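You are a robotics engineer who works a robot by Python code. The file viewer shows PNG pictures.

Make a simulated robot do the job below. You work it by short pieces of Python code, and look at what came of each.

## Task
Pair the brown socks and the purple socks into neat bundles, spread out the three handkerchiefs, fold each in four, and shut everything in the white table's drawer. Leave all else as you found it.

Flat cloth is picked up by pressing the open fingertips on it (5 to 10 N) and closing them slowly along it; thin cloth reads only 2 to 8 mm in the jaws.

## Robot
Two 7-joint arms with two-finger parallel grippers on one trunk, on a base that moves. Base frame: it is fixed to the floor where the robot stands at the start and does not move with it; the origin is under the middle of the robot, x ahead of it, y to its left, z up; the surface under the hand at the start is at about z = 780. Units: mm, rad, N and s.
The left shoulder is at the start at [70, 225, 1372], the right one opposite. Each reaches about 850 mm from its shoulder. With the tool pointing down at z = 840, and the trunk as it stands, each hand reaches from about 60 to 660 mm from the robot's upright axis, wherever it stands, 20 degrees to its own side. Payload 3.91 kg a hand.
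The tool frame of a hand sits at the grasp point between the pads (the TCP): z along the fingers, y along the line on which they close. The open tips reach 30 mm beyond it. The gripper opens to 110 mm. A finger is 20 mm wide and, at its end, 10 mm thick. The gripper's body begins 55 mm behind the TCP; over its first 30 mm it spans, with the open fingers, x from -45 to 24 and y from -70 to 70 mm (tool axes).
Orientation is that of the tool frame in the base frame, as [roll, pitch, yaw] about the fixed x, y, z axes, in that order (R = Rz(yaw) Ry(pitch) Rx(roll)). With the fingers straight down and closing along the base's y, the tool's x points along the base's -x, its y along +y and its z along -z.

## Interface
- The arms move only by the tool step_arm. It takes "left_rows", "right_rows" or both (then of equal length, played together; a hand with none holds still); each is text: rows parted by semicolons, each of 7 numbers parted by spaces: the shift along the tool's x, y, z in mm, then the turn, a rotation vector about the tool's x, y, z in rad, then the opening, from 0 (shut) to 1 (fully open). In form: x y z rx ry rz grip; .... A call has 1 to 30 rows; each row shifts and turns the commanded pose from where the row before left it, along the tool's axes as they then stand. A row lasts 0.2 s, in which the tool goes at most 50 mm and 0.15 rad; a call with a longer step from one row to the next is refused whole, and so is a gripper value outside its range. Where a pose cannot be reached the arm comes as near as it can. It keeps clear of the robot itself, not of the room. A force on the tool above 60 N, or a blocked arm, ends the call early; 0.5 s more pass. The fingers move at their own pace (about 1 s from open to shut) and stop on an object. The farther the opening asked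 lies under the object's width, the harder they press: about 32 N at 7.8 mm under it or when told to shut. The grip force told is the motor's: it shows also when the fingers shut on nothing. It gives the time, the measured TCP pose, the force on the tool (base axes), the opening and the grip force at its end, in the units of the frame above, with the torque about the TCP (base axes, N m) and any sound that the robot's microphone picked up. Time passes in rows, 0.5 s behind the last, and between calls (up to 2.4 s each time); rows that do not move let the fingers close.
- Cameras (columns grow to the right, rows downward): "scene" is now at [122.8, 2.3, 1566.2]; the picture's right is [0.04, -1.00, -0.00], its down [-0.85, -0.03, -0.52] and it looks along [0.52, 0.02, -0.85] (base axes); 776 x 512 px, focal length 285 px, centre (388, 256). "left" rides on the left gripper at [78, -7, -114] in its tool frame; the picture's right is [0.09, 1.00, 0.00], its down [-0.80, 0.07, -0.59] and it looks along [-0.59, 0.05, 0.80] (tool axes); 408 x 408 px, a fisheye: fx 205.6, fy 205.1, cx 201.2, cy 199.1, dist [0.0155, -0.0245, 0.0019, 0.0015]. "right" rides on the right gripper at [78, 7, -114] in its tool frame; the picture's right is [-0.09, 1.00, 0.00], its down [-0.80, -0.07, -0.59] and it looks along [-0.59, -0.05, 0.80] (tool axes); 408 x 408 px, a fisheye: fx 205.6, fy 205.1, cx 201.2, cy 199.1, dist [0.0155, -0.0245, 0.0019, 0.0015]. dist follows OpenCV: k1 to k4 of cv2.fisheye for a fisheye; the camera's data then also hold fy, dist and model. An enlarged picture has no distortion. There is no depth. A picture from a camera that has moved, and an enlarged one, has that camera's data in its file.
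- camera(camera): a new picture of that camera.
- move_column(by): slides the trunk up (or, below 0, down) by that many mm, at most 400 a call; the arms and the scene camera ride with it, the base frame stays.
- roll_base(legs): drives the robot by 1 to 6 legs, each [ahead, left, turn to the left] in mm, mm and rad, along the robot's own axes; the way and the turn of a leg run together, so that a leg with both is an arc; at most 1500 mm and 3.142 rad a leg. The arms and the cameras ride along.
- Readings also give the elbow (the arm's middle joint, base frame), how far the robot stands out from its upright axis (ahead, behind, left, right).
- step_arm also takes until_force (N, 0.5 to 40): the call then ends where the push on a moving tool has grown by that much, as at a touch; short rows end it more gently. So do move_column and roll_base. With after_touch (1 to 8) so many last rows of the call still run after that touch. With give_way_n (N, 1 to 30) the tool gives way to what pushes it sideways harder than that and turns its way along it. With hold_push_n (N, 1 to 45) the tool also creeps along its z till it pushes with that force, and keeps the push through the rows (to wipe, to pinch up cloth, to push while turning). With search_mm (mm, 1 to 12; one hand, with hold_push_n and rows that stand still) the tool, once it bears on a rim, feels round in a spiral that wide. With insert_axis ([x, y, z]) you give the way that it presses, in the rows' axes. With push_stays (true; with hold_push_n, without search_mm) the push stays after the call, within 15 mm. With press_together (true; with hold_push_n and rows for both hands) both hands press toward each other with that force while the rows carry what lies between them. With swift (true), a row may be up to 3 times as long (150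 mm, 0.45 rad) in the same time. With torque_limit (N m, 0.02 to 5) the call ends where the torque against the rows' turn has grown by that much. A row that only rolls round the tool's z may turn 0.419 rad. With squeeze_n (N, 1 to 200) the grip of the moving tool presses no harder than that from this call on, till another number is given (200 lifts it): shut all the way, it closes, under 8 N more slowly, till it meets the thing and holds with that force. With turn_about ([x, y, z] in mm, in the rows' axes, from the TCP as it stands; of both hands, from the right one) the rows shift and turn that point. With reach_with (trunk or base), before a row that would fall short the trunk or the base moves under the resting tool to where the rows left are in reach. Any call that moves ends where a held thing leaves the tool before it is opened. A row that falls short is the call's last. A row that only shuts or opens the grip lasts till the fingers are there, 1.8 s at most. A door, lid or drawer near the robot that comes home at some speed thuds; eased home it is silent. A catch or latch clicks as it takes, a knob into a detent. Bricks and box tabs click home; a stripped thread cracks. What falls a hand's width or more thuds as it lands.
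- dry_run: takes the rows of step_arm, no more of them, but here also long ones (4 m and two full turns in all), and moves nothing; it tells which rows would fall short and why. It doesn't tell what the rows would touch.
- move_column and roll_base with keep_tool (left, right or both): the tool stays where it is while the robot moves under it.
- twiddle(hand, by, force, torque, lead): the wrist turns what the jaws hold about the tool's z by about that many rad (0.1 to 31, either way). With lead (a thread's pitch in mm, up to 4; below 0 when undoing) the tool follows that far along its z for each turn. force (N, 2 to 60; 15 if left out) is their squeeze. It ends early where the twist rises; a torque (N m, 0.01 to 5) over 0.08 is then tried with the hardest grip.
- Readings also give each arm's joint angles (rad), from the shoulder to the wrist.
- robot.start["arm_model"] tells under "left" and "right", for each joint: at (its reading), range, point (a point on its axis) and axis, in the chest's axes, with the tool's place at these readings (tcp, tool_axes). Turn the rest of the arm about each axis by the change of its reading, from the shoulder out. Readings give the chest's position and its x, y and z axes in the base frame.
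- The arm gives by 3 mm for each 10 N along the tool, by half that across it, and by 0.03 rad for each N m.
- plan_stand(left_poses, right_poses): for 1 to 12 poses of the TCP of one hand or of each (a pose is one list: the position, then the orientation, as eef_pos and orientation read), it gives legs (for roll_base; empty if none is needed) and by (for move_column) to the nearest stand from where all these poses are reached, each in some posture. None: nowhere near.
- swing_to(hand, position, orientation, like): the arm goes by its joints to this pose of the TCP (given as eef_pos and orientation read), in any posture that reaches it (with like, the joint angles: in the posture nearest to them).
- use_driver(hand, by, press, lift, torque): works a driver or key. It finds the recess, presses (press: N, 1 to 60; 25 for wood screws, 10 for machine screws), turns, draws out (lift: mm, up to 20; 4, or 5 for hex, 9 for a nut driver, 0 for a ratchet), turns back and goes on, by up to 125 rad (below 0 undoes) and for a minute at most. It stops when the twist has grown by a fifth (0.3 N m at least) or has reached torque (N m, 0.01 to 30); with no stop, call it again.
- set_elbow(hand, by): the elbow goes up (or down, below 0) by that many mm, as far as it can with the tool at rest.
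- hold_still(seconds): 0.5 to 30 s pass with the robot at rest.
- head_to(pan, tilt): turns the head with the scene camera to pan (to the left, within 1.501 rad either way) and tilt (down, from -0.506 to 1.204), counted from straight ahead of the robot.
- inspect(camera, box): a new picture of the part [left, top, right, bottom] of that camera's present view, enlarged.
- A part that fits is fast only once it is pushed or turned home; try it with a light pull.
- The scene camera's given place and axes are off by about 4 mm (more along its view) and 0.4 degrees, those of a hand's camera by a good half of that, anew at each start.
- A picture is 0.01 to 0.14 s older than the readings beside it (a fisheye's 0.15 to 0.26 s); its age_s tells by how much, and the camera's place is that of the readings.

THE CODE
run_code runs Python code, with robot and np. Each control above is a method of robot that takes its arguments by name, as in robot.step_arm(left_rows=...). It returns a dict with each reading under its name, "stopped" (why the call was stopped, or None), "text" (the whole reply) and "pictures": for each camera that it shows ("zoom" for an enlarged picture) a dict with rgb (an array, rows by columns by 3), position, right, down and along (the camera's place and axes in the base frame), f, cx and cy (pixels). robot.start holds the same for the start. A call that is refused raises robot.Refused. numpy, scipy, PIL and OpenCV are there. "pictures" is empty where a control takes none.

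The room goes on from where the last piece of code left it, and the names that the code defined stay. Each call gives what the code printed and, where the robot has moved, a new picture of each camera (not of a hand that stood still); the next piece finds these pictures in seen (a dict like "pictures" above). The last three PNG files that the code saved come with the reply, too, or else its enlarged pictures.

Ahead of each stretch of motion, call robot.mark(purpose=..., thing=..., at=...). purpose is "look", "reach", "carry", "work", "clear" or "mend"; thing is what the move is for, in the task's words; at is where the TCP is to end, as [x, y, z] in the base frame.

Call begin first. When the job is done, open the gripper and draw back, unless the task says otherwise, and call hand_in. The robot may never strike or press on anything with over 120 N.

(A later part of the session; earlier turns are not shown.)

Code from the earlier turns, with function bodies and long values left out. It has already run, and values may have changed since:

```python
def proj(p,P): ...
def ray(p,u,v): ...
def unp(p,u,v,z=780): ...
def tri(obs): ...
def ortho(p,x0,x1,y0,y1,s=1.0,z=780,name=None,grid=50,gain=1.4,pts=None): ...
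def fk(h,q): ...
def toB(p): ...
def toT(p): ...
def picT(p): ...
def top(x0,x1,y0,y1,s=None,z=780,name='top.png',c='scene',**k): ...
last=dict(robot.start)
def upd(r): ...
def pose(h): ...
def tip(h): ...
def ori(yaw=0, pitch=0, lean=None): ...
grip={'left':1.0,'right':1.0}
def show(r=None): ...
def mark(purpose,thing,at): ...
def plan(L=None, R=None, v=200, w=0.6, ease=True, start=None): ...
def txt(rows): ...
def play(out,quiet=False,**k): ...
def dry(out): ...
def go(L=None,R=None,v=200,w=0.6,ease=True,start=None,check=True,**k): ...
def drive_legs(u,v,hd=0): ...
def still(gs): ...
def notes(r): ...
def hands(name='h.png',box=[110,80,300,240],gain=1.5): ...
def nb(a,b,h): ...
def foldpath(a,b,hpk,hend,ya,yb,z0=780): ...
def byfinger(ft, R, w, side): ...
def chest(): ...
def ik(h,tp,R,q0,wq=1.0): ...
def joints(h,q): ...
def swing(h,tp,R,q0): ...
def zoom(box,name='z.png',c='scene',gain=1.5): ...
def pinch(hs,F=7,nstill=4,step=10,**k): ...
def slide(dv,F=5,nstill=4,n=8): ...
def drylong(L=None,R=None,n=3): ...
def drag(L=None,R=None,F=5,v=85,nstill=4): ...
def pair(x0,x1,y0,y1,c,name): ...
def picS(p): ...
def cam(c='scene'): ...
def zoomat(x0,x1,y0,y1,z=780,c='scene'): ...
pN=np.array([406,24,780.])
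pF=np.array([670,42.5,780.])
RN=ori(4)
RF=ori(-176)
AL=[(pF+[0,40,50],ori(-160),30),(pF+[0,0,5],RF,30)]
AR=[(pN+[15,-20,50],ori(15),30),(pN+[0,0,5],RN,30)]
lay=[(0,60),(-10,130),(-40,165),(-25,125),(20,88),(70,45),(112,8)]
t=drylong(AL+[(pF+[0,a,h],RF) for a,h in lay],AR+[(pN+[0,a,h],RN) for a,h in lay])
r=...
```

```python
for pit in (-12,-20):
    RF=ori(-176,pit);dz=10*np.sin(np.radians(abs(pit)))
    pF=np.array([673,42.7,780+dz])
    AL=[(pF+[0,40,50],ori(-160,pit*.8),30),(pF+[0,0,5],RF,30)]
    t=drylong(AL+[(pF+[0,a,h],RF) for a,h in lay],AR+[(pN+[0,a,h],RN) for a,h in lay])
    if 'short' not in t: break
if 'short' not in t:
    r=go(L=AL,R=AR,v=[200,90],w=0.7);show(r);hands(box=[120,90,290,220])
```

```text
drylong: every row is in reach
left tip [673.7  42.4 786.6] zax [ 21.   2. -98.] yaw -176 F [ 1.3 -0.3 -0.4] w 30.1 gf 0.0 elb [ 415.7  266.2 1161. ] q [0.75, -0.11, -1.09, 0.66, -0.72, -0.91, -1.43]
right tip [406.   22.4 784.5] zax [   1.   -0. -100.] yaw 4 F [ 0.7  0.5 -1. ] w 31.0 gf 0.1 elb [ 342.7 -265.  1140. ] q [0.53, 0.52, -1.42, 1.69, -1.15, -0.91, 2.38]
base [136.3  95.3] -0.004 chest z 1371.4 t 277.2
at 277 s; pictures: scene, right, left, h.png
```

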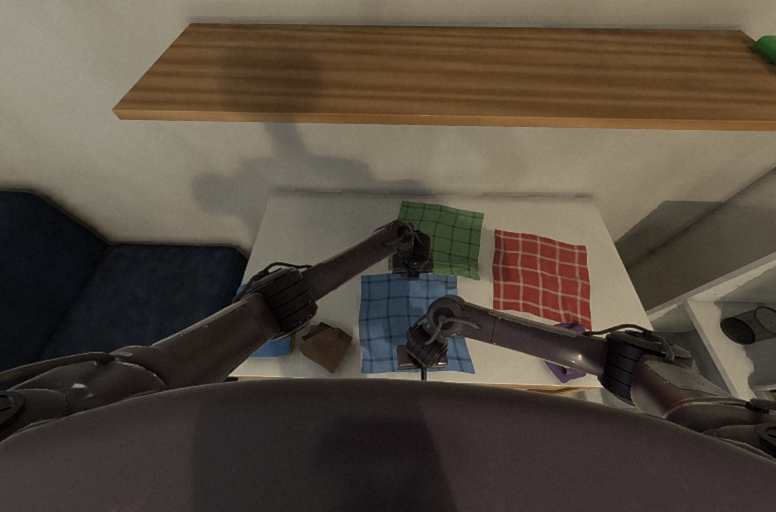

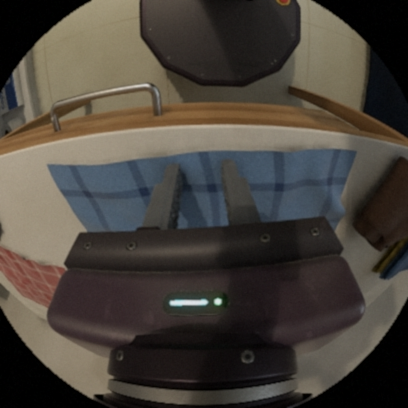

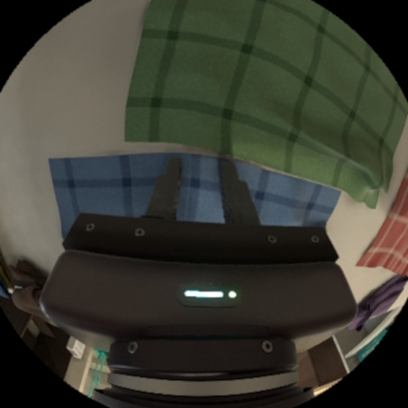

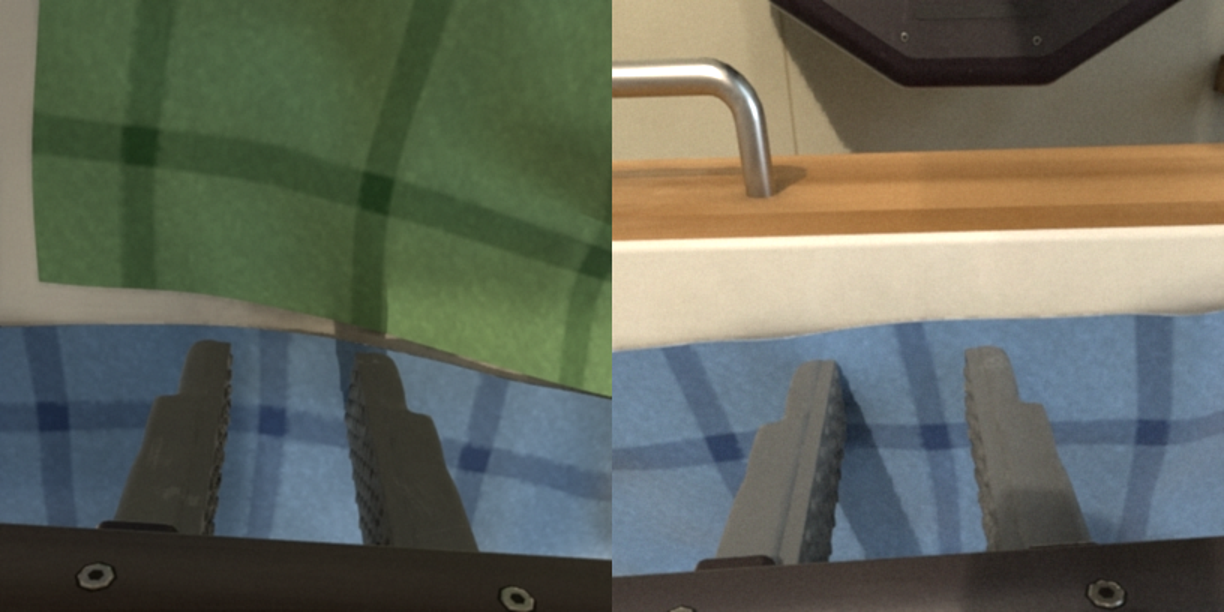

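```python
r=pinch(['left','right'],7,nstill=4,step=9);show(r)
ok=min(last['left_grip_width'],last['right_grip_width'])>0.8
if ok:
    tF=tip('left');tN=tip('right');tF[2]=782;tN[2]=780
    mark('work','blue handkerchief',tF+[0,-40,195])
    r=go(L=[(tF+[0,a,h],) for a,h in lay[:3]],R=[(tN+[0,a,h],) for a,h in lay[:3]],v=110);show(r)
hands(box=[80,60,330,240]);zoom([330,210,530,390])
```

```text
left tip [676.2  41.9 783.2] zax [ 21.   2. -98.] yaw -176 F [-0.2  1.2  7.2] w 1.9 gf 32.2 elb [ 417.2  261.1 1163. ] q [0.76, -0.13, -1.1, 0.62, -0.69, -0.89, -1.45]
right tip [406.2  23.8 781.3] zax [   0.    0. -100.] yaw 4 F [2.1 1.1 7.5] w 1.9 gf 31.8 elb [ 341.7 -264.9 1139. ] q [0.53, 0.52, -1.42, 1.68, -1.12, -0.9, 2.36]
base [136.3  95.3] -0.004 chest z 1371.4 t 281.0
left tip [675.4   3.2 943.4] zax [ 21.   2. -98.] yaw -176 F [-0.2  1.5 -0.2] w 1.9 gf 31.9 elb [ 427.4  243.9 1180. ] q [0.81, -0.2, -0.73, 0.92, -1.28, -1.32, -1.08]
right tip [406.5 -16.7 942.4] zax [   0.   -0. -100.] yaw 4 F [2.  1.9 0.5] w 1.9 gf 32.6 elb [  88.7 -176.5 1098. ] q [-0.46, 0.18, -0.42, 2.3, -0.17, -1.81, 0.54]
base [136.3  95.3] -0.004 chest z 1371.3 t 286.0
at 287 s; pictures: scene, right, left, h.png, z.png
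```

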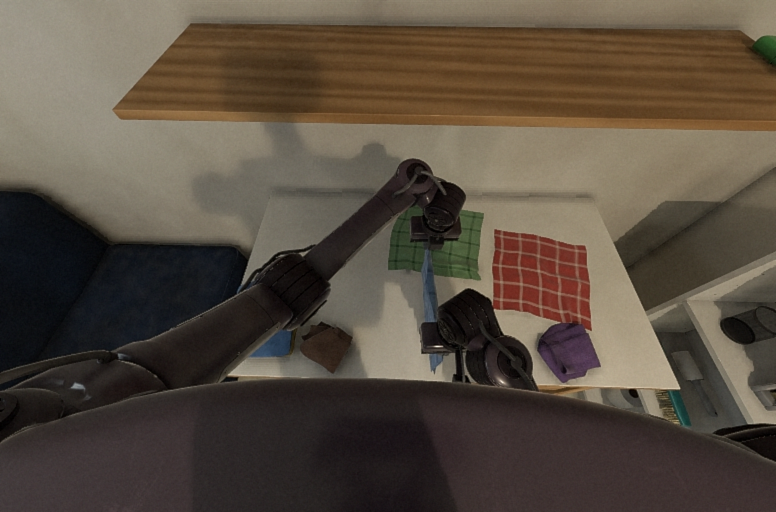

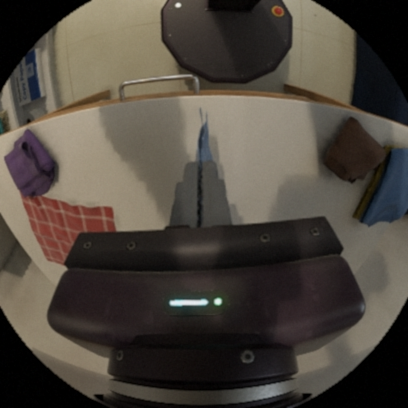

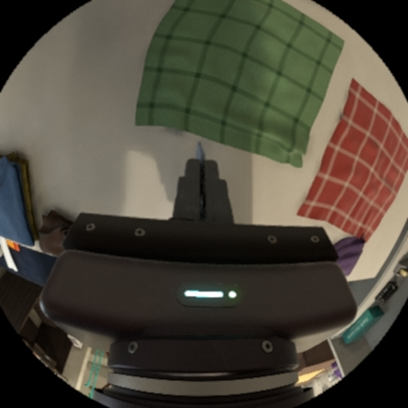

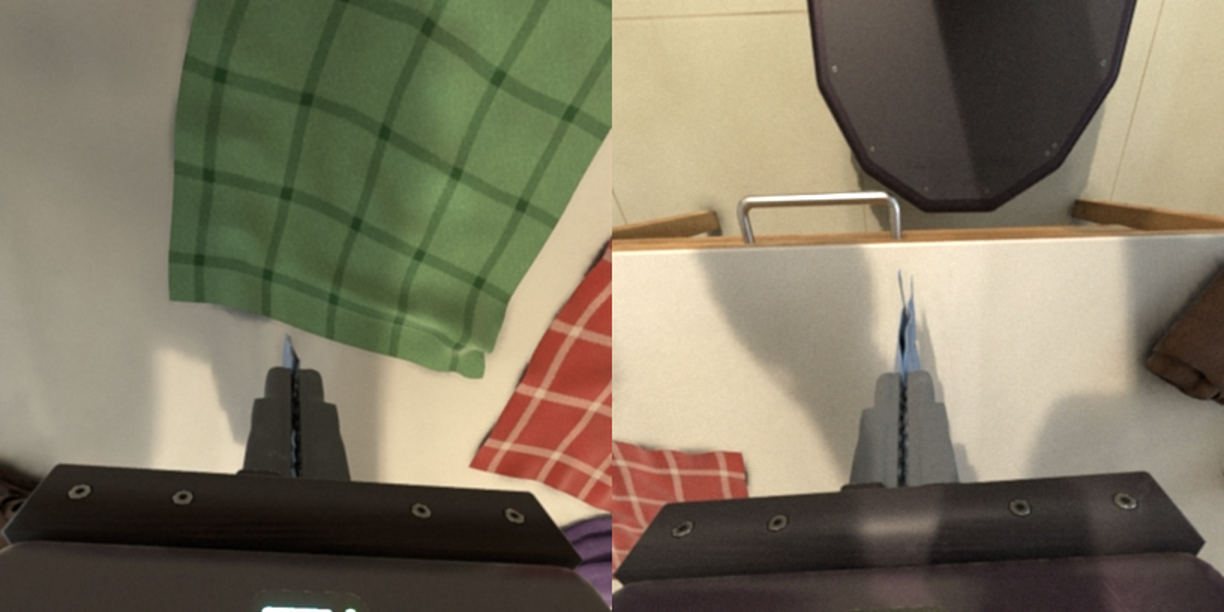

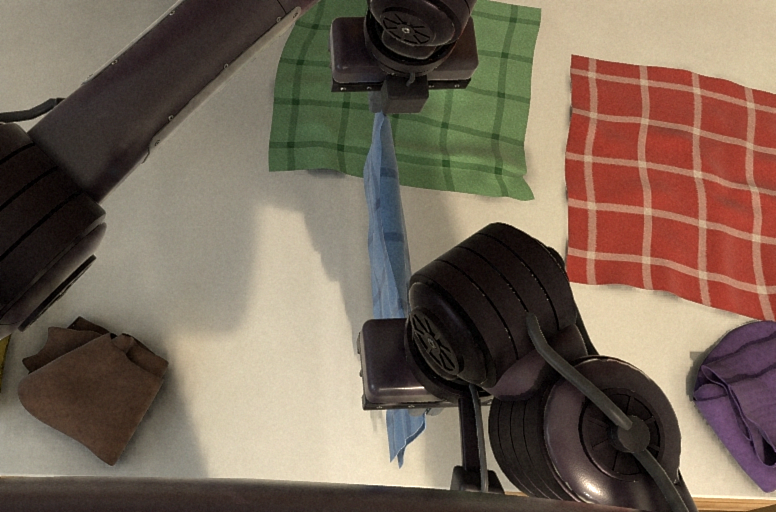

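```python
lay2=[(-28,132),(18,92),(68,48),(114,8)]
mark('work','blue handkerchief',tF+[-10,114,38])
r=go(L=[(tF+[-10,a,h],) for a,h in lay2],R=[(tN+[-10,a,h],) for a,h in lay2],v=90);show(r)
top(360,740,-100,300,name='a.png');hands(box=[80,60,330,240])
```

```text
left tip [665.9 155.7 789.8] zax [ 21.   2. -98.] yaw -176 F [ 0.3 -0.5 -0.3] w 1.9 gf 32.3 elb [ 395.7  370.  1143. ] q [0.65, 0.24, -1.03, 1.04, -0.85, -0.91, -1.37]
right tip [396.7 138.3 788.3] zax [   0.   -0. -100.] yaw 4 F [0.4 1.3 0.1] w 1.9 gf 32.2 elb [ 193.6 -154.5 1072. ] q [-0.07, 0.13, -0.96, 1.6, -0.08, -1.45, 0.97]
base [136.3  95.3] -0.004 chest z 1371.6 t 290.7
at 291 s; pictures: scene, right, left, a.png, h.png
```

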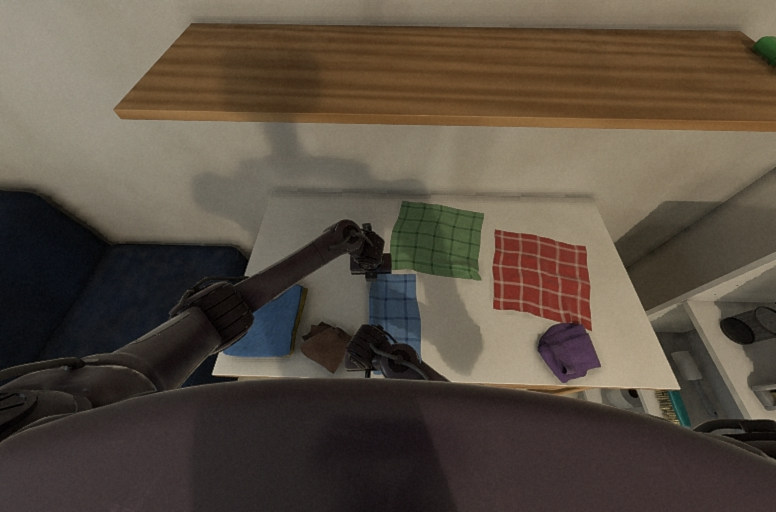

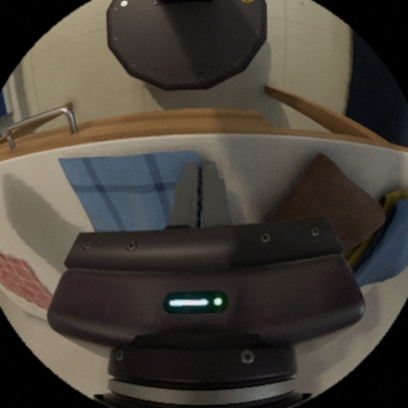

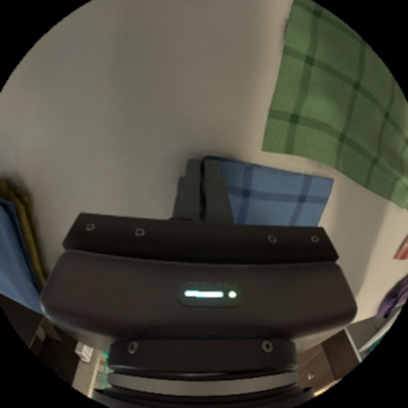

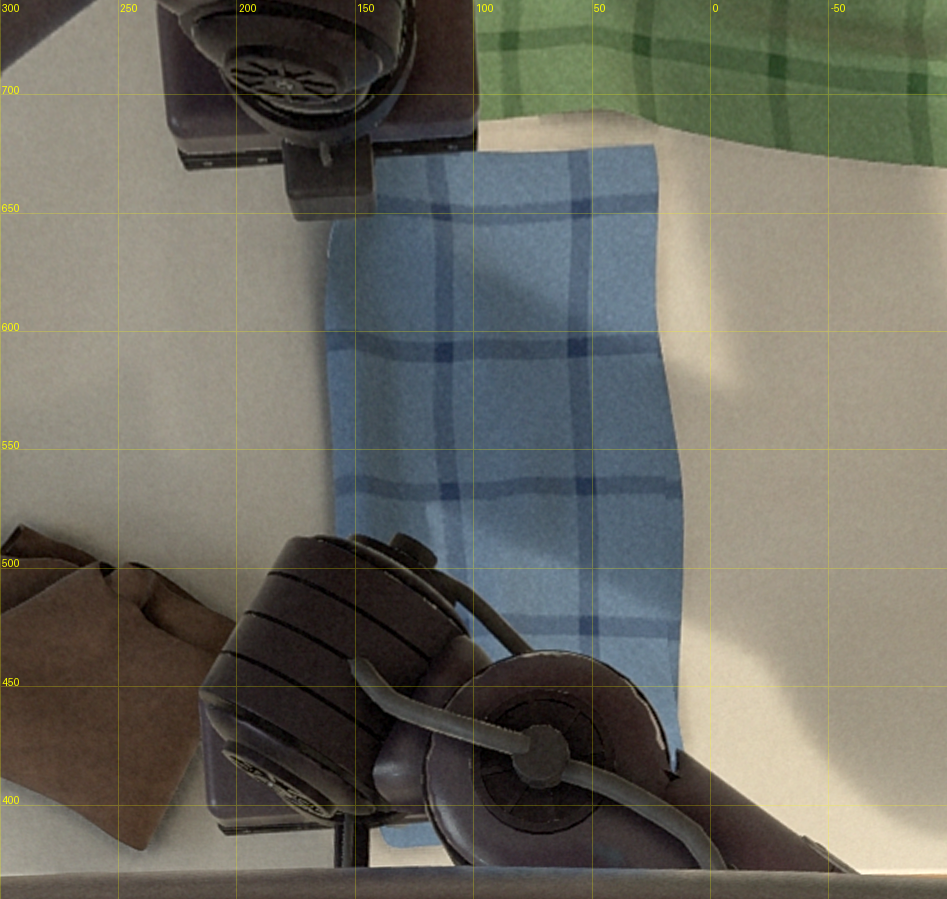

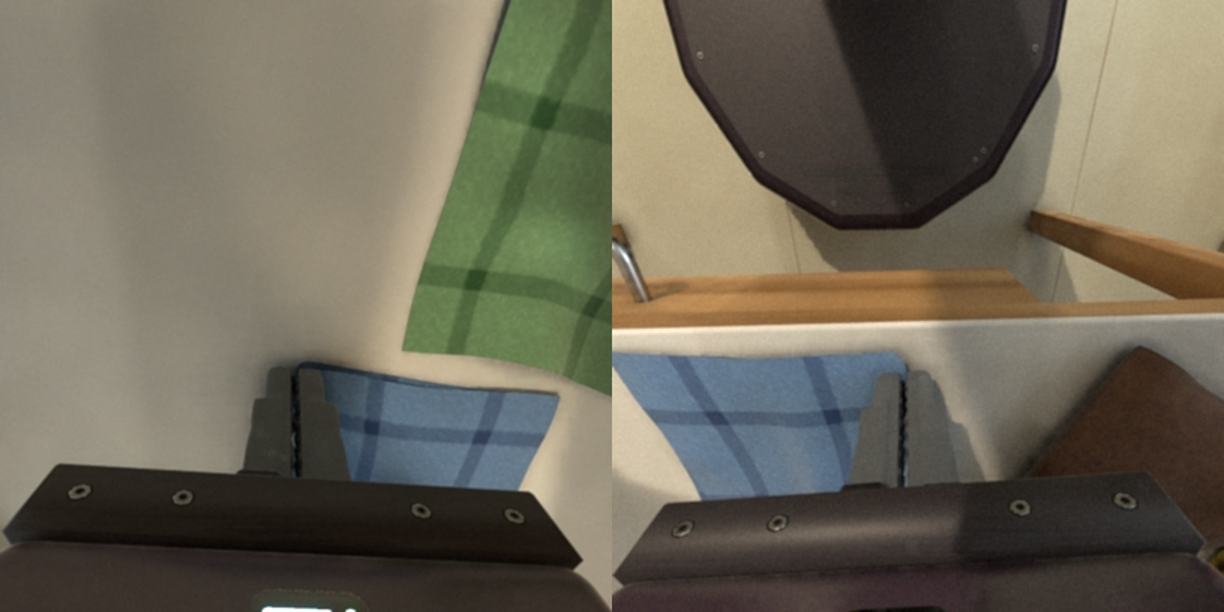

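```python
a=tip('left');b=tip('right')
mark('clear','blue handkerchief',a+[0,26,60])
r=go(L=[(a+[0,10,-1],None,28),(a+[0,24,2],None,28),(a+[0,26,32],None,30)],R=[(b+[0,10,-1],None,28),(b+[0,24,2],None,28),(b+[0,26,32],None,30)],v=[25,50,100])
mark('reach','blue handkerchief',[530,175,860])
r=go(L=[([535,190,840],ori(-88,12),30)],R=[([525,-10,840],ori(92,12),30)],v=200,w=0.7);show(r)
top(360,740,-100,300,name='a.png')
```

```text
left tip [535.2 188.7 840.3] zax [  1. -21. -98.] yaw -88 F [ 1.8  0.4 -1.8] w 30.7 gf 0.1 elb [ 229.4  282.2 1074. ] q [0.01, -0.12, 0.1, 1.56, -1.44, -1.48, -0.2]
right tip [526.1 -10.3 840.2] zax [ -0.  21. -98.] yaw 92 F [0.4 2.2 0.3] w 30.7 gf 0.0 elb [ 331.  -289.9 1149. ] q [0.47, 0.6, -0.92, 1.61, -1.27, -0.65, 0.5]
base [136.3  95.3] -0.004 chest z 1371.3 t 297.1
at 297 s; pictures: scene, right, left, a.png
```

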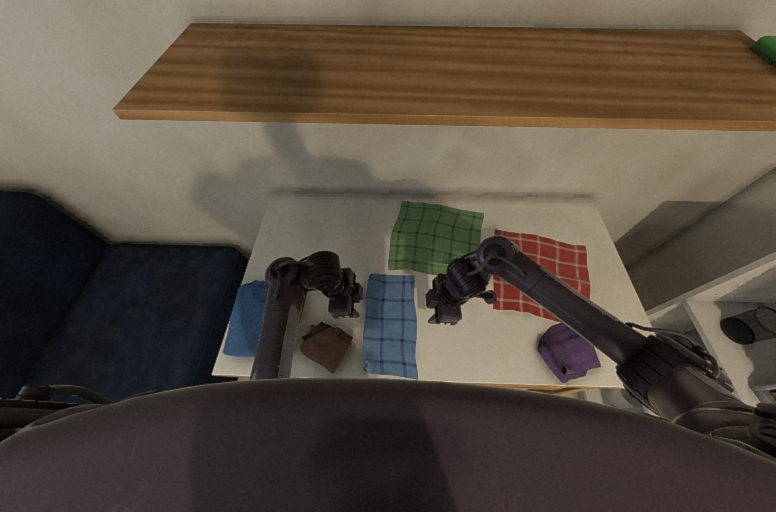

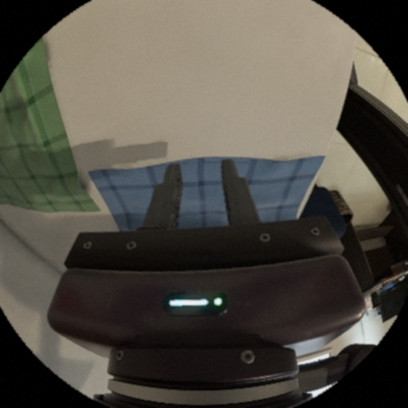

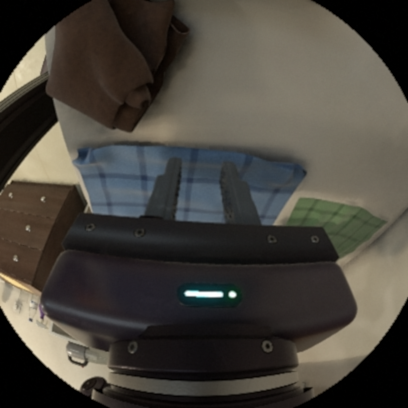

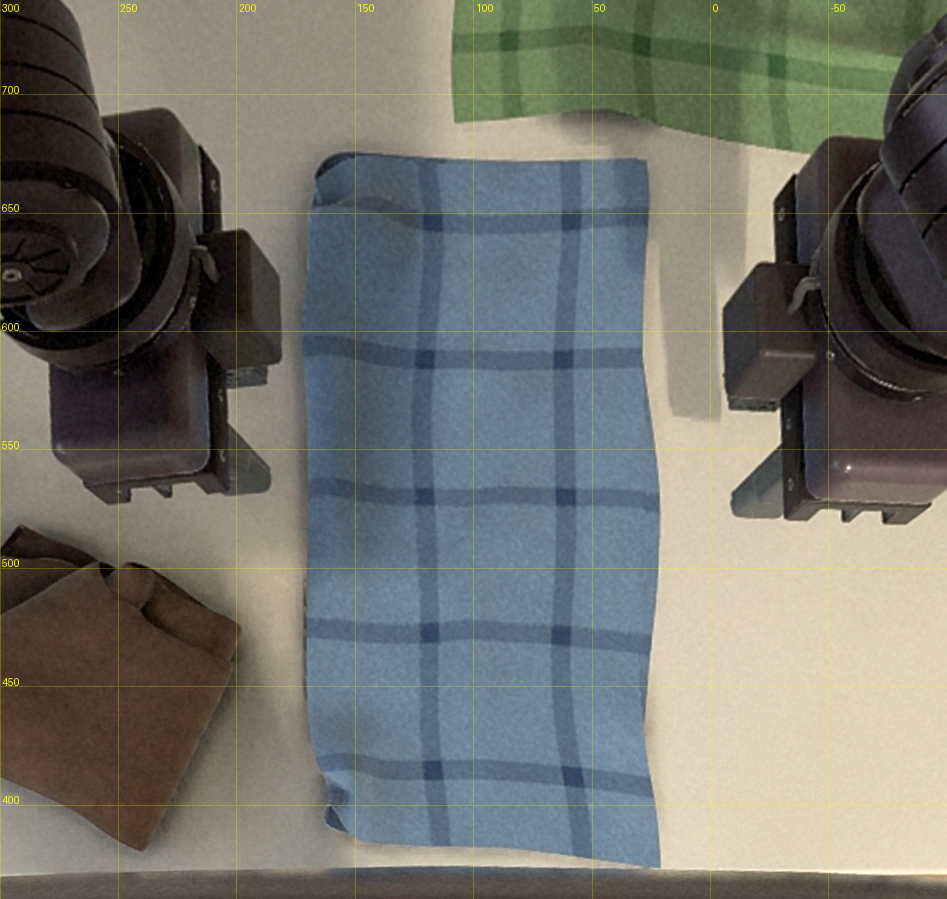

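```python
RL=ori(-91,9);RR=ori(89,9)
pL=np.array([529,152,781.5]);pR=np.array([524.5,43,781.5])
lay=[(0,60),(15,130),(45,168),(35,132),(-12,92),(-62,48),(-110,9)]
AL=[(pL+[0,4,28],RL,32),(pL+[0,0,7],RL,32)];AR=[(pR+[0,-4,28],RR,32),(pR+[0,0,7],RR,32)]
t=drylong(AL+[(pL+[a,0,h],RL) for a,h in lay],AR+[(pR+[a,0,h],RR) for a,h in lay])
if 'short' not in t:
    mark('reach','blue handkerchief',pL+[0,0,32])
    r=go(L=AL,R=AR,v=[130,70])
    r=pinch(['left','right'],7,nstill=4,step=10);show(r);hands(box=[110,80,300,230])
```

```text
drylong: left hand would fall short: row 4 (row 4: the arm would meet the robot's body; short by 63.0 mm and 0.0 rad; another posture of the arm reaches the last pose; with reach_with the robot looks for a place from which the rows are in reach)
at 297 s; pictures: scene
```

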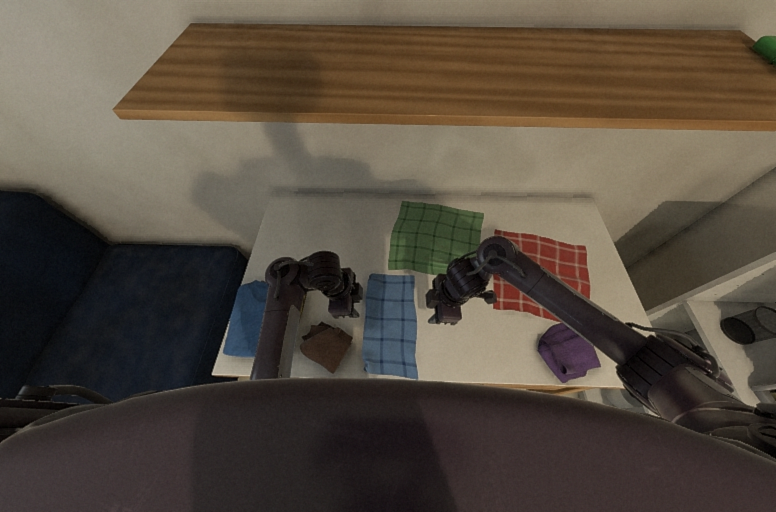

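```python
def seq(pl,pr,ln):
    RL=ori(-91,pl);RR=ori(89,pr)
    k=[0.3,0.9,1,0.9,0.6,0.2,0]
    AL=[(pL+[0,4,28],RL,32),(pL+[0,0,7],RL,32)];AR=[(pR+[0,-4,28],RR,32),(pR+[0,0,7],RR,32)]
    return AL,AR,[(pL+[a,0,h],ori(-91,pl,lean=(ln*kk+1e-6,0))) for (a,h),kk in zip(lay,k)],[(pR+[a,0,h],ori(89,pr,lean=(ln*kk+1e-6,0))) for (a,h),kk in zip(lay,k)]
for pl,pr,ln in ((9,9,15),(3,12,0),(3,12,15),(0,14,0),(14,9,0)):
    AL,AR,LL,LR=seq(pl,pr,ln);print(pl,pr,ln,end=' ');drylong(AL+LL,AR+LR)
```

```text
9 9 15 drylong: left hand would fall short: row 5 (row 5: the arm would meet the robot's body; short by 10.0 mm and 0.0 rad; another posture of the arm reaches the last pose; with reach_with the robot looks for a place from which the rows are in reach)
3 12 0 drylong: left hand would fall short: row 4 (row 4: the arm would meet the robot's body; short by 52.0 mm and 0.0 rad; another posture of the arm reaches the last pose; with reach_with the robot looks for a place from which the rows are in reach)
3 12 15 drylong: every row is in reach
0 14 0 drylong: left hand would fall short: row 4 (row 4: the arm would meet the robot's body; short by 46.0 mm and 0.0 rad; another posture of the arm reaches the last pose; with reach_with the robot looks for a place from which the rows are in reach)
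14 9 0 drylong: left hand would fall short: row 4, 5, 6, 7, 8 (row 4: the arm would meet the robot's body; short by 72.0 mm and 0.0 rad; another posture of the arm reaches the last pose; with reach_with the robot looks for a place from which the rows are in reach)
at 297 s; pictures: scene
```

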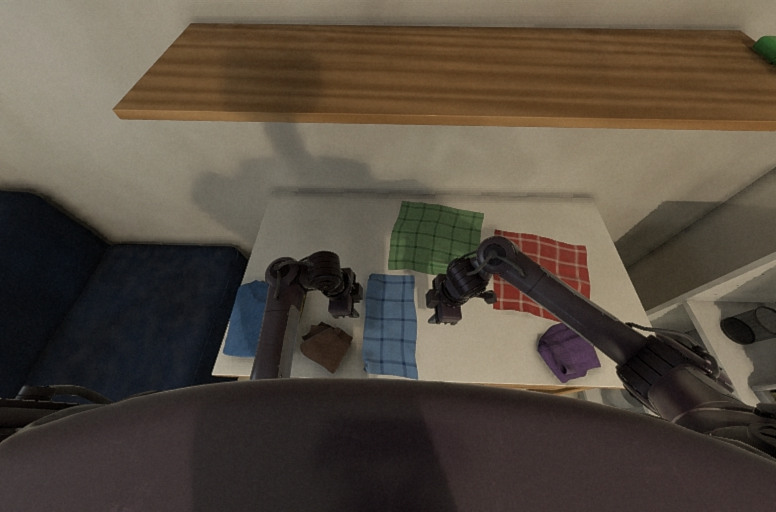

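```python
pL=np.array([529,153,780.5]);pR=np.array([524.5,44,782.])
AL,AR,LL,LR=seq(3,12,18)
mark('reach','blue handkerchief',pL+[0,0,32])
r=go(L=AL,R=AR,v=[130,70])
r=pinch(['left','right'],7,nstill=4,step=10);show(r);hands(box=[110,80,300,230])
```

```text
> stopped in row 7 (right hand): the held thing left the tool; the commanded pose is now the measured one
STOPPED stopped in row 7 (right hand): the held thing left the tool; the commanded pose is now the measured one
left tip [530.7 152.2 781.7] zax [   0.   -5. -100.] yaw -91 F [-1.   1.3  0.6] w 4.7 gf 0.1 elb [ 261.   352.2 1077. ] q [0.12, 0.15, -0.47, 1.39, -0.95, -1.29, -0.17]
right tip [525.8  46.9 784. ] zax [  1.  21. -98.] yaw 89 F [0.3 2.4 2. ] w 4.3 gf 0.1 elb [ 339.1 -242.5 1126. ] q [0.47, 0.43, -1.03, 1.4, -1.06, -0.72, 0.4]
base [136.4  95.3] -0.004 chest z 1371.1 t 301.4
at 301 s; pictures: scene, right, left, h.png
```

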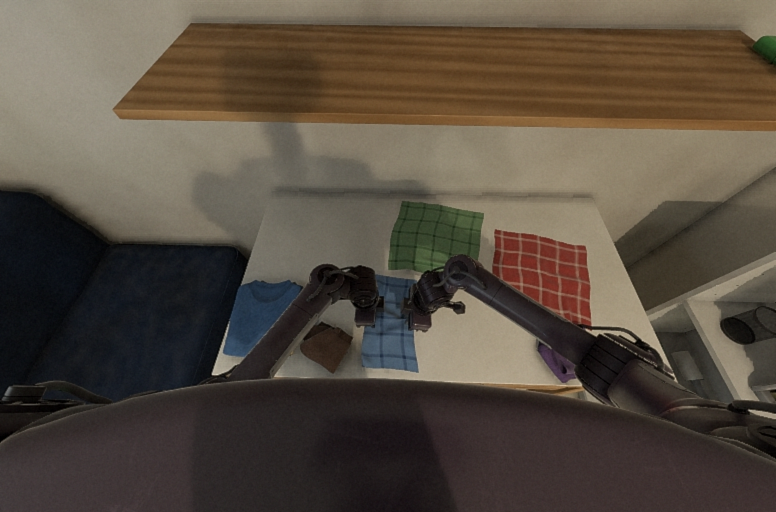

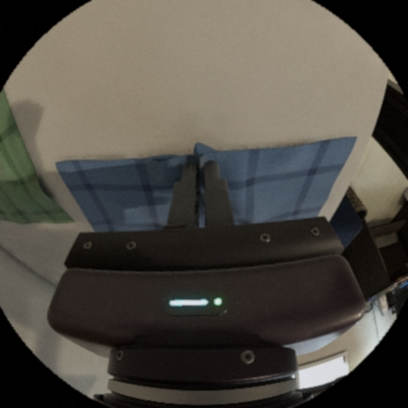

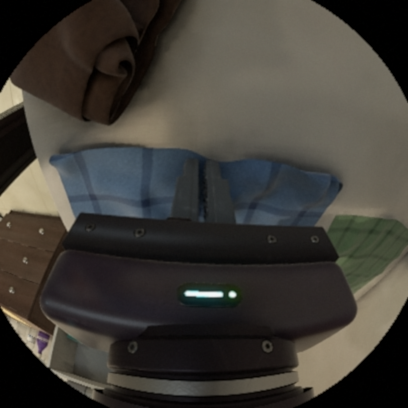

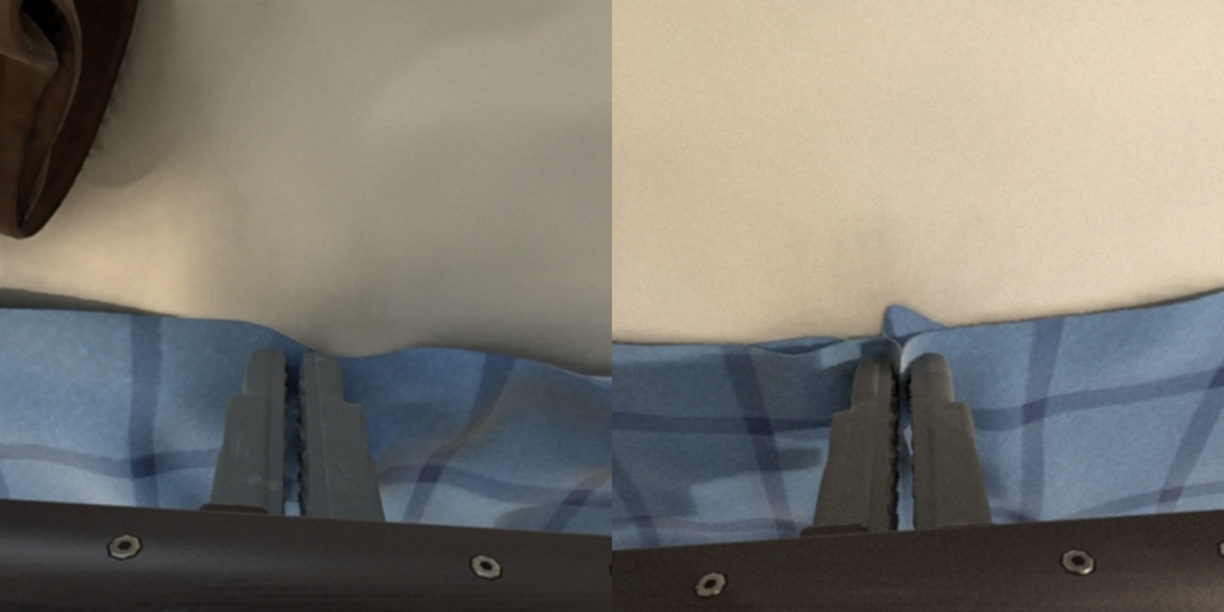

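```python
r=upd(robot.step_arm(left_rows=still([0,0]),right_rows=still([0,0])));notes(r);show(r);grip['left']=grip['right']=0.
hands(box=[160,120,245,195],gain=1.7);top(440,620,0,200,name='a.png',grid=20)
```

```text
left tip [530.2 152.6 781.7] zax [   0.   -5. -100.] yaw -91 F [-1.   0.7  0.5] w 0.0 gf 25.2 elb [ 260.9  351.2 1078. ] q [0.12, 0.14, -0.47, 1.39, -0.95, -1.29, -0.17]
right tip [525.4  46.9 784.1] zax [  1.  21. -98.] yaw 89 F [0.4 2.3 2.1] w 2.5 gf 32.8 elb [ 338.1 -242.4 1126. ] q [0.46, 0.43, -1.03, 1.4, -1.06, -0.72, 0.4]
base [136.3  95.3] -0.004 chest z 1371.3 t 302.4
at 302 s; pictures: scene, left, h.png, a.png
```

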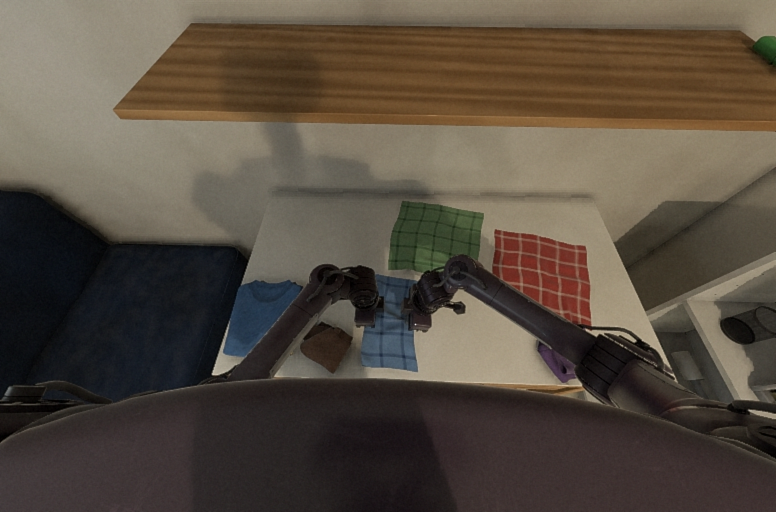

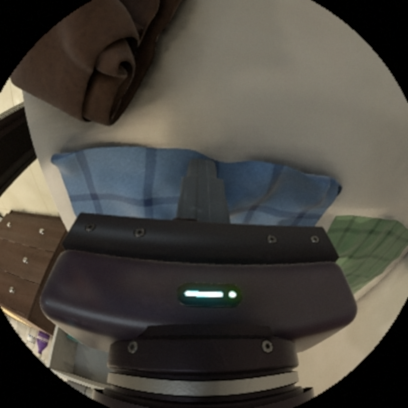

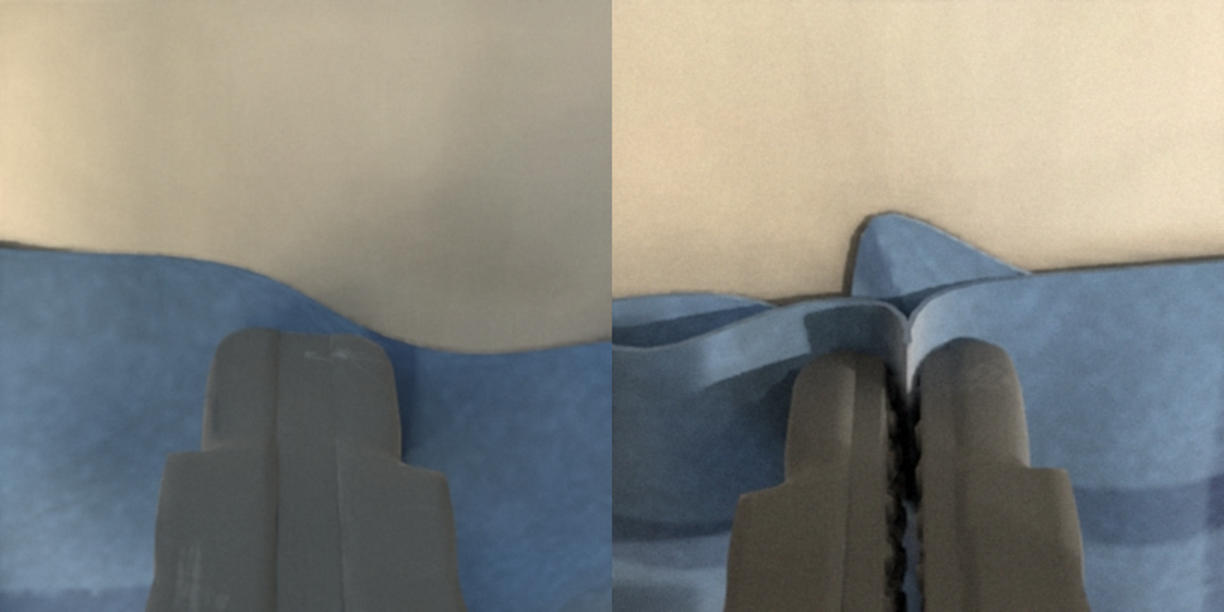

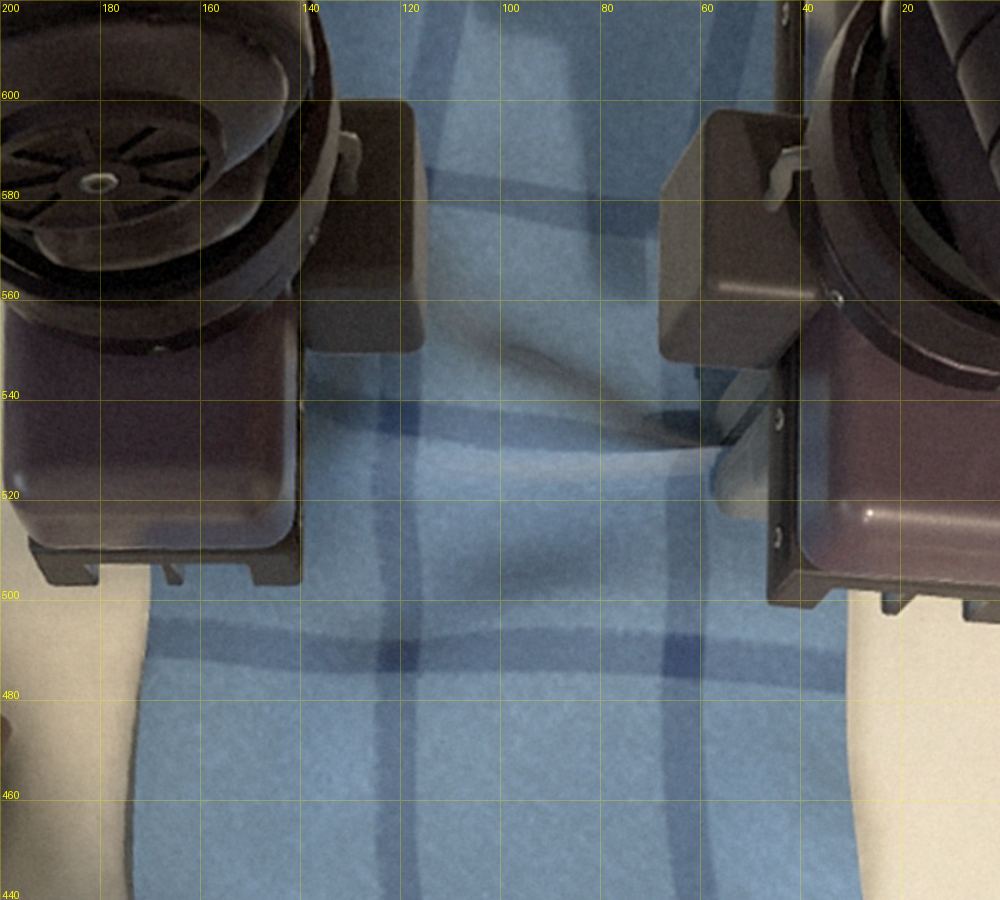

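```python
mark('mend','blue handkerchief',tip('left')+[0,0,30])
gs=[0,0,0,16/110,32/110,50/110,50/110,50/110]
r=upd(robot.step_arm(left_rows=still(gs),right_rows=still(gs),hold_push_n=9));notes(r);show(r);grip['left']=grip['right']=50/110
def tq():
    for h in ('left','right'): print(h,'torque (tool axes)',np.round(pose(h)[1].T@toT(last[h+'_wrist_torque']),3).tolist(),'y-axis z',round(pose(h)[1][2,1],4))
tq()
hands(box=[110,80,300,230],gain=1.6);top(370,690,-40,240,name='a.png',grid=20)
```

```text
left tip [531.7 152.2 781.7] zax [   0.   -5. -100.] yaw -91 F [0.2 1.1 7.7] w 50.2 gf 0.0 elb [ 263.  352. 1078.] q [0.13, 0.14, -0.48, 1.39, -0.95, -1.29, -0.18]
right tip [526.3  47.2 783.8] zax [  1.  21. -98.] yaw 89 F [3.1 1.6 9.3] w 49.3 gf 0.0 elb [ 339.1 -242.5 1126. ] q [0.46, 0.43, -1.03, 1.4, -1.05, -0.71, 0.4]
base [136.4  95.3] -0.004 chest z 1371.3 t 304.9
left torque (tool axes) [0.198, -0.253, 0.08] y-axis z 0.0036
right torque (tool axes) [-0.226, 0.169, 0.12] y-axis z -0.0055
at 305 s; pictures: scene, right, left, h.png, a.png
```

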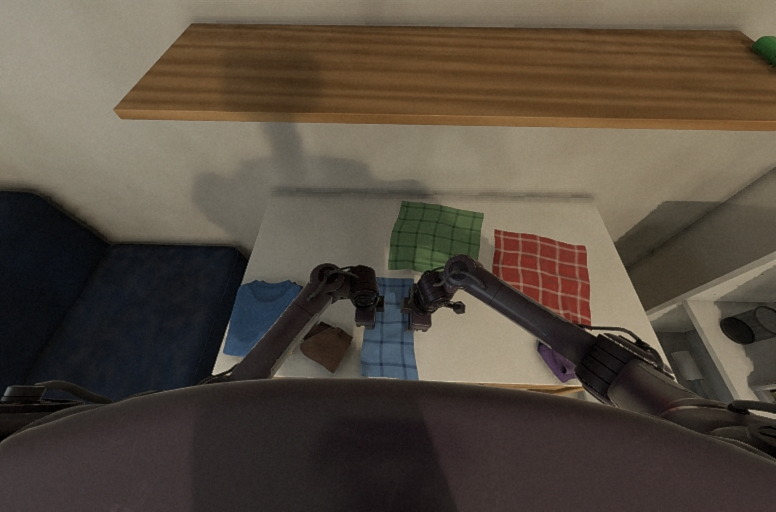

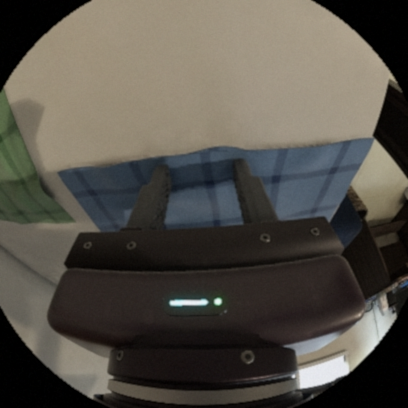

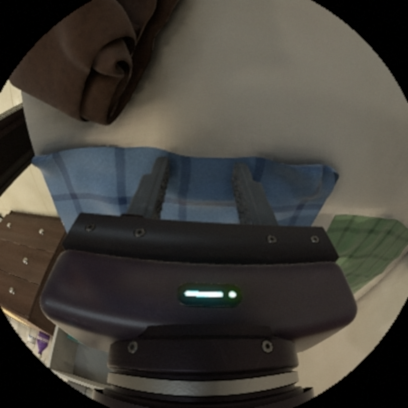

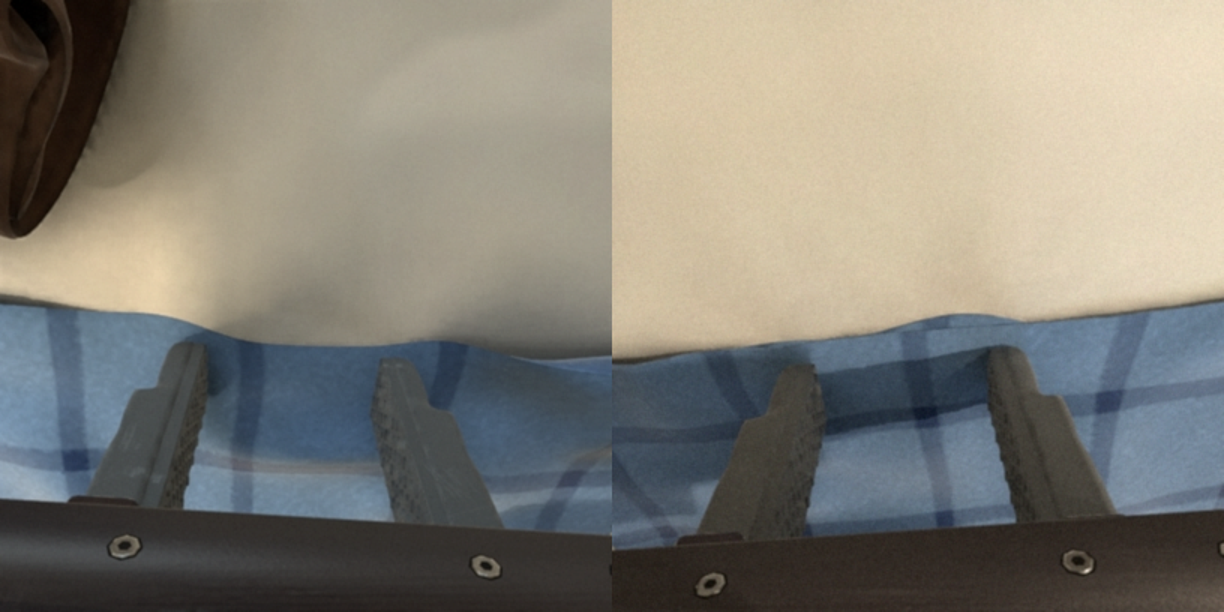

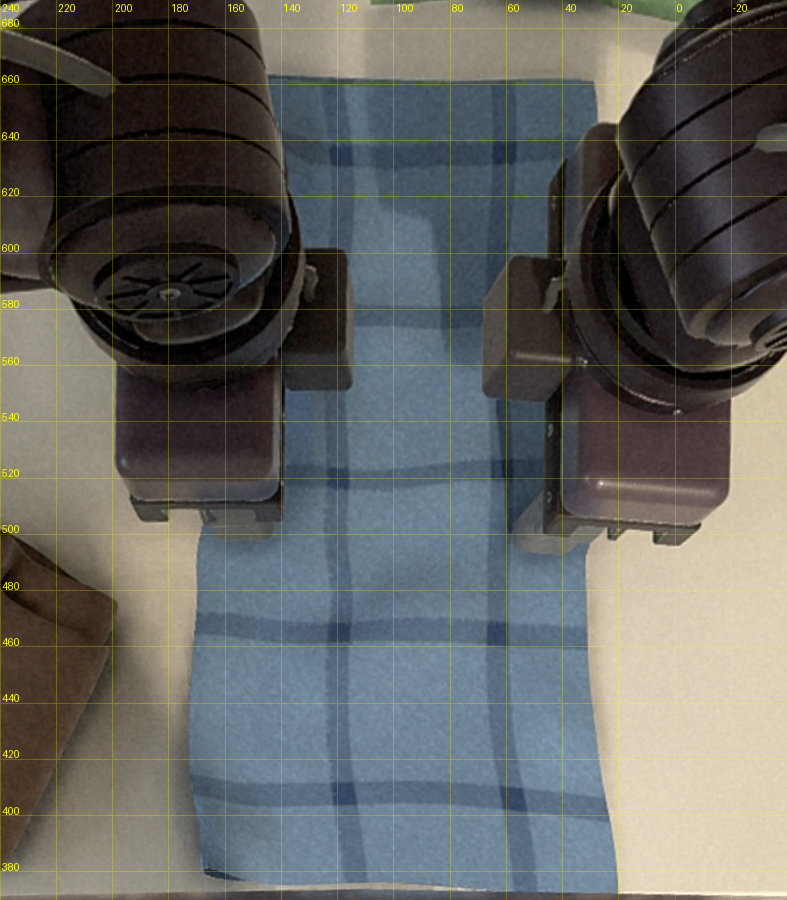

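```python
def balance(h):
    R=pose(h)[1];T=R.T@toT(last[h+'_wrist_torque']);F=R.T@toT(last[h+'_contact_force'])
    # offset of the centre of pressure along tool y (mm)
    return (T[0]+0.030*F[1])/min(F[2],-1e-3)*1000
pL=np.array([519,151,780.5]);pR=np.array([516,46,782.])
RL=ori(-91,3,lean=(0.45,180));RR=ori(89,12,lean=(0.5,180))
r=go(L=[(tip('left')+[0,0,9],None,50),(pL+[0,0,10],RL,50),(pL+[0,0,5],RL,50)],R=[(tip('right')+[0,0,9],None,50),(pR+[0,0,10],RR,50),(pR+[0,0,5],RR,50)],v=50)
g=50/110
r=upd(robot.step_arm(left_rows=still([g]*5),right_rows=still([g]*5),hold_push_n=10));show(r);tq();print([round(balance(h),1) for h in ('left','right')])
```

```text
left tip [517.3 151.2 781.8] zax [  -0.   -5. -100.] yaw -91 F [-0.5  1.9 10. ] w 50.2 gf 0.0 elb [ 252.   353.2 1076. ] q [0.09, 0.15, -0.47, 1.42, -0.96, -1.3, -0.16]
right tip [515.   46.6 783.6] zax [  0.  20. -98.] yaw 89 F [ 2.  -1.9 10.1] w 49.9 gf 0.1 elb [ 335.  -243.1 1124. ] q [0.45, 0.43, -1.03, 1.42, -1.06, -0.73, 0.42]
base [136.3  95.3] -0.004 chest z 1371.3 t 307.2
left torque (tool axes) [0.296, -0.163, -0.025] y-axis z -0.0036
right torque (tool axes) [-0.301, 0.155, -0.05] y-axis z 0.0016
[np.float64(-27.7), np.float64(35.2)]
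at 307 s; pictures: scene, right, left
```

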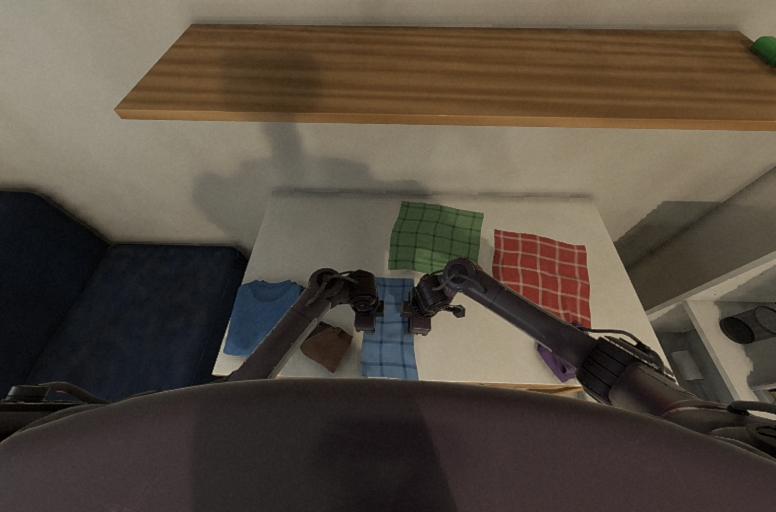

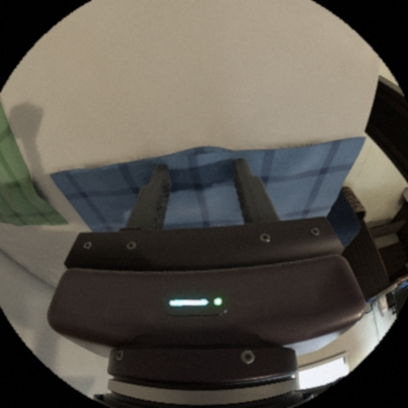

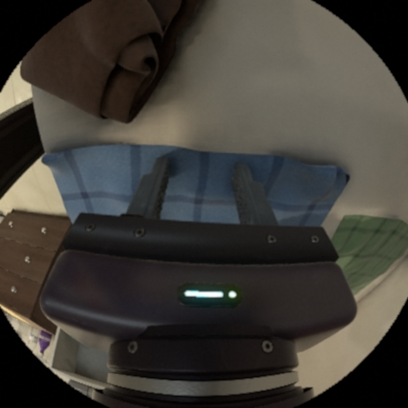

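```python
def tilt(dl,dr,F=10):
    rows={}
    for h,d in (('left',dl),('right',dr)):
        if d is None: continue
        rows[h+'_rows']=txt([np.r_[0,30*d,0,d,0,0,grip[h]]]+[np.r_[np.zeros(6),grip[h]]]*3)
    r=upd(robot.step_arm(**rows,hold_push_n=F));return r
r=tilt(0.011,-0.011);show(r);tq();print([round(balance(h),1) for h in ('left','right')])
```

```text
left tip [518.  150.8 782. ] zax [  -1.   -5. -100.] yaw -91 F [-1.3  1.9  8.7] w 50.2 gf 0.0 elb [ 253.7  350.  1076.1] q [0.1, 0.14, -0.46, 1.41, -0.98, -1.31, -0.17]
right tip [515.2  46.8 783.9] zax [ -1.  20. -98.] yaw 89 F [ 1.9 -0.6  7.3] w 49.9 gf 0.1 elb [ 336.2 -241.2 1124. ] q [0.46, 0.43, -1.03, 1.41, -1.08, -0.73, 0.43]
base [136.3  95.3] -0.004 chest z 1371.2 t 308.2
left torque (tool axes) [0.0, -0.141, -0.039] y-axis z -0.0106
right torque (tool axes) [-0.177, 0.065, 0.016] y-axis z 0.0123
[np.float64(4.9), np.float64(31.9)]
at 308 s; pictures: scene
```

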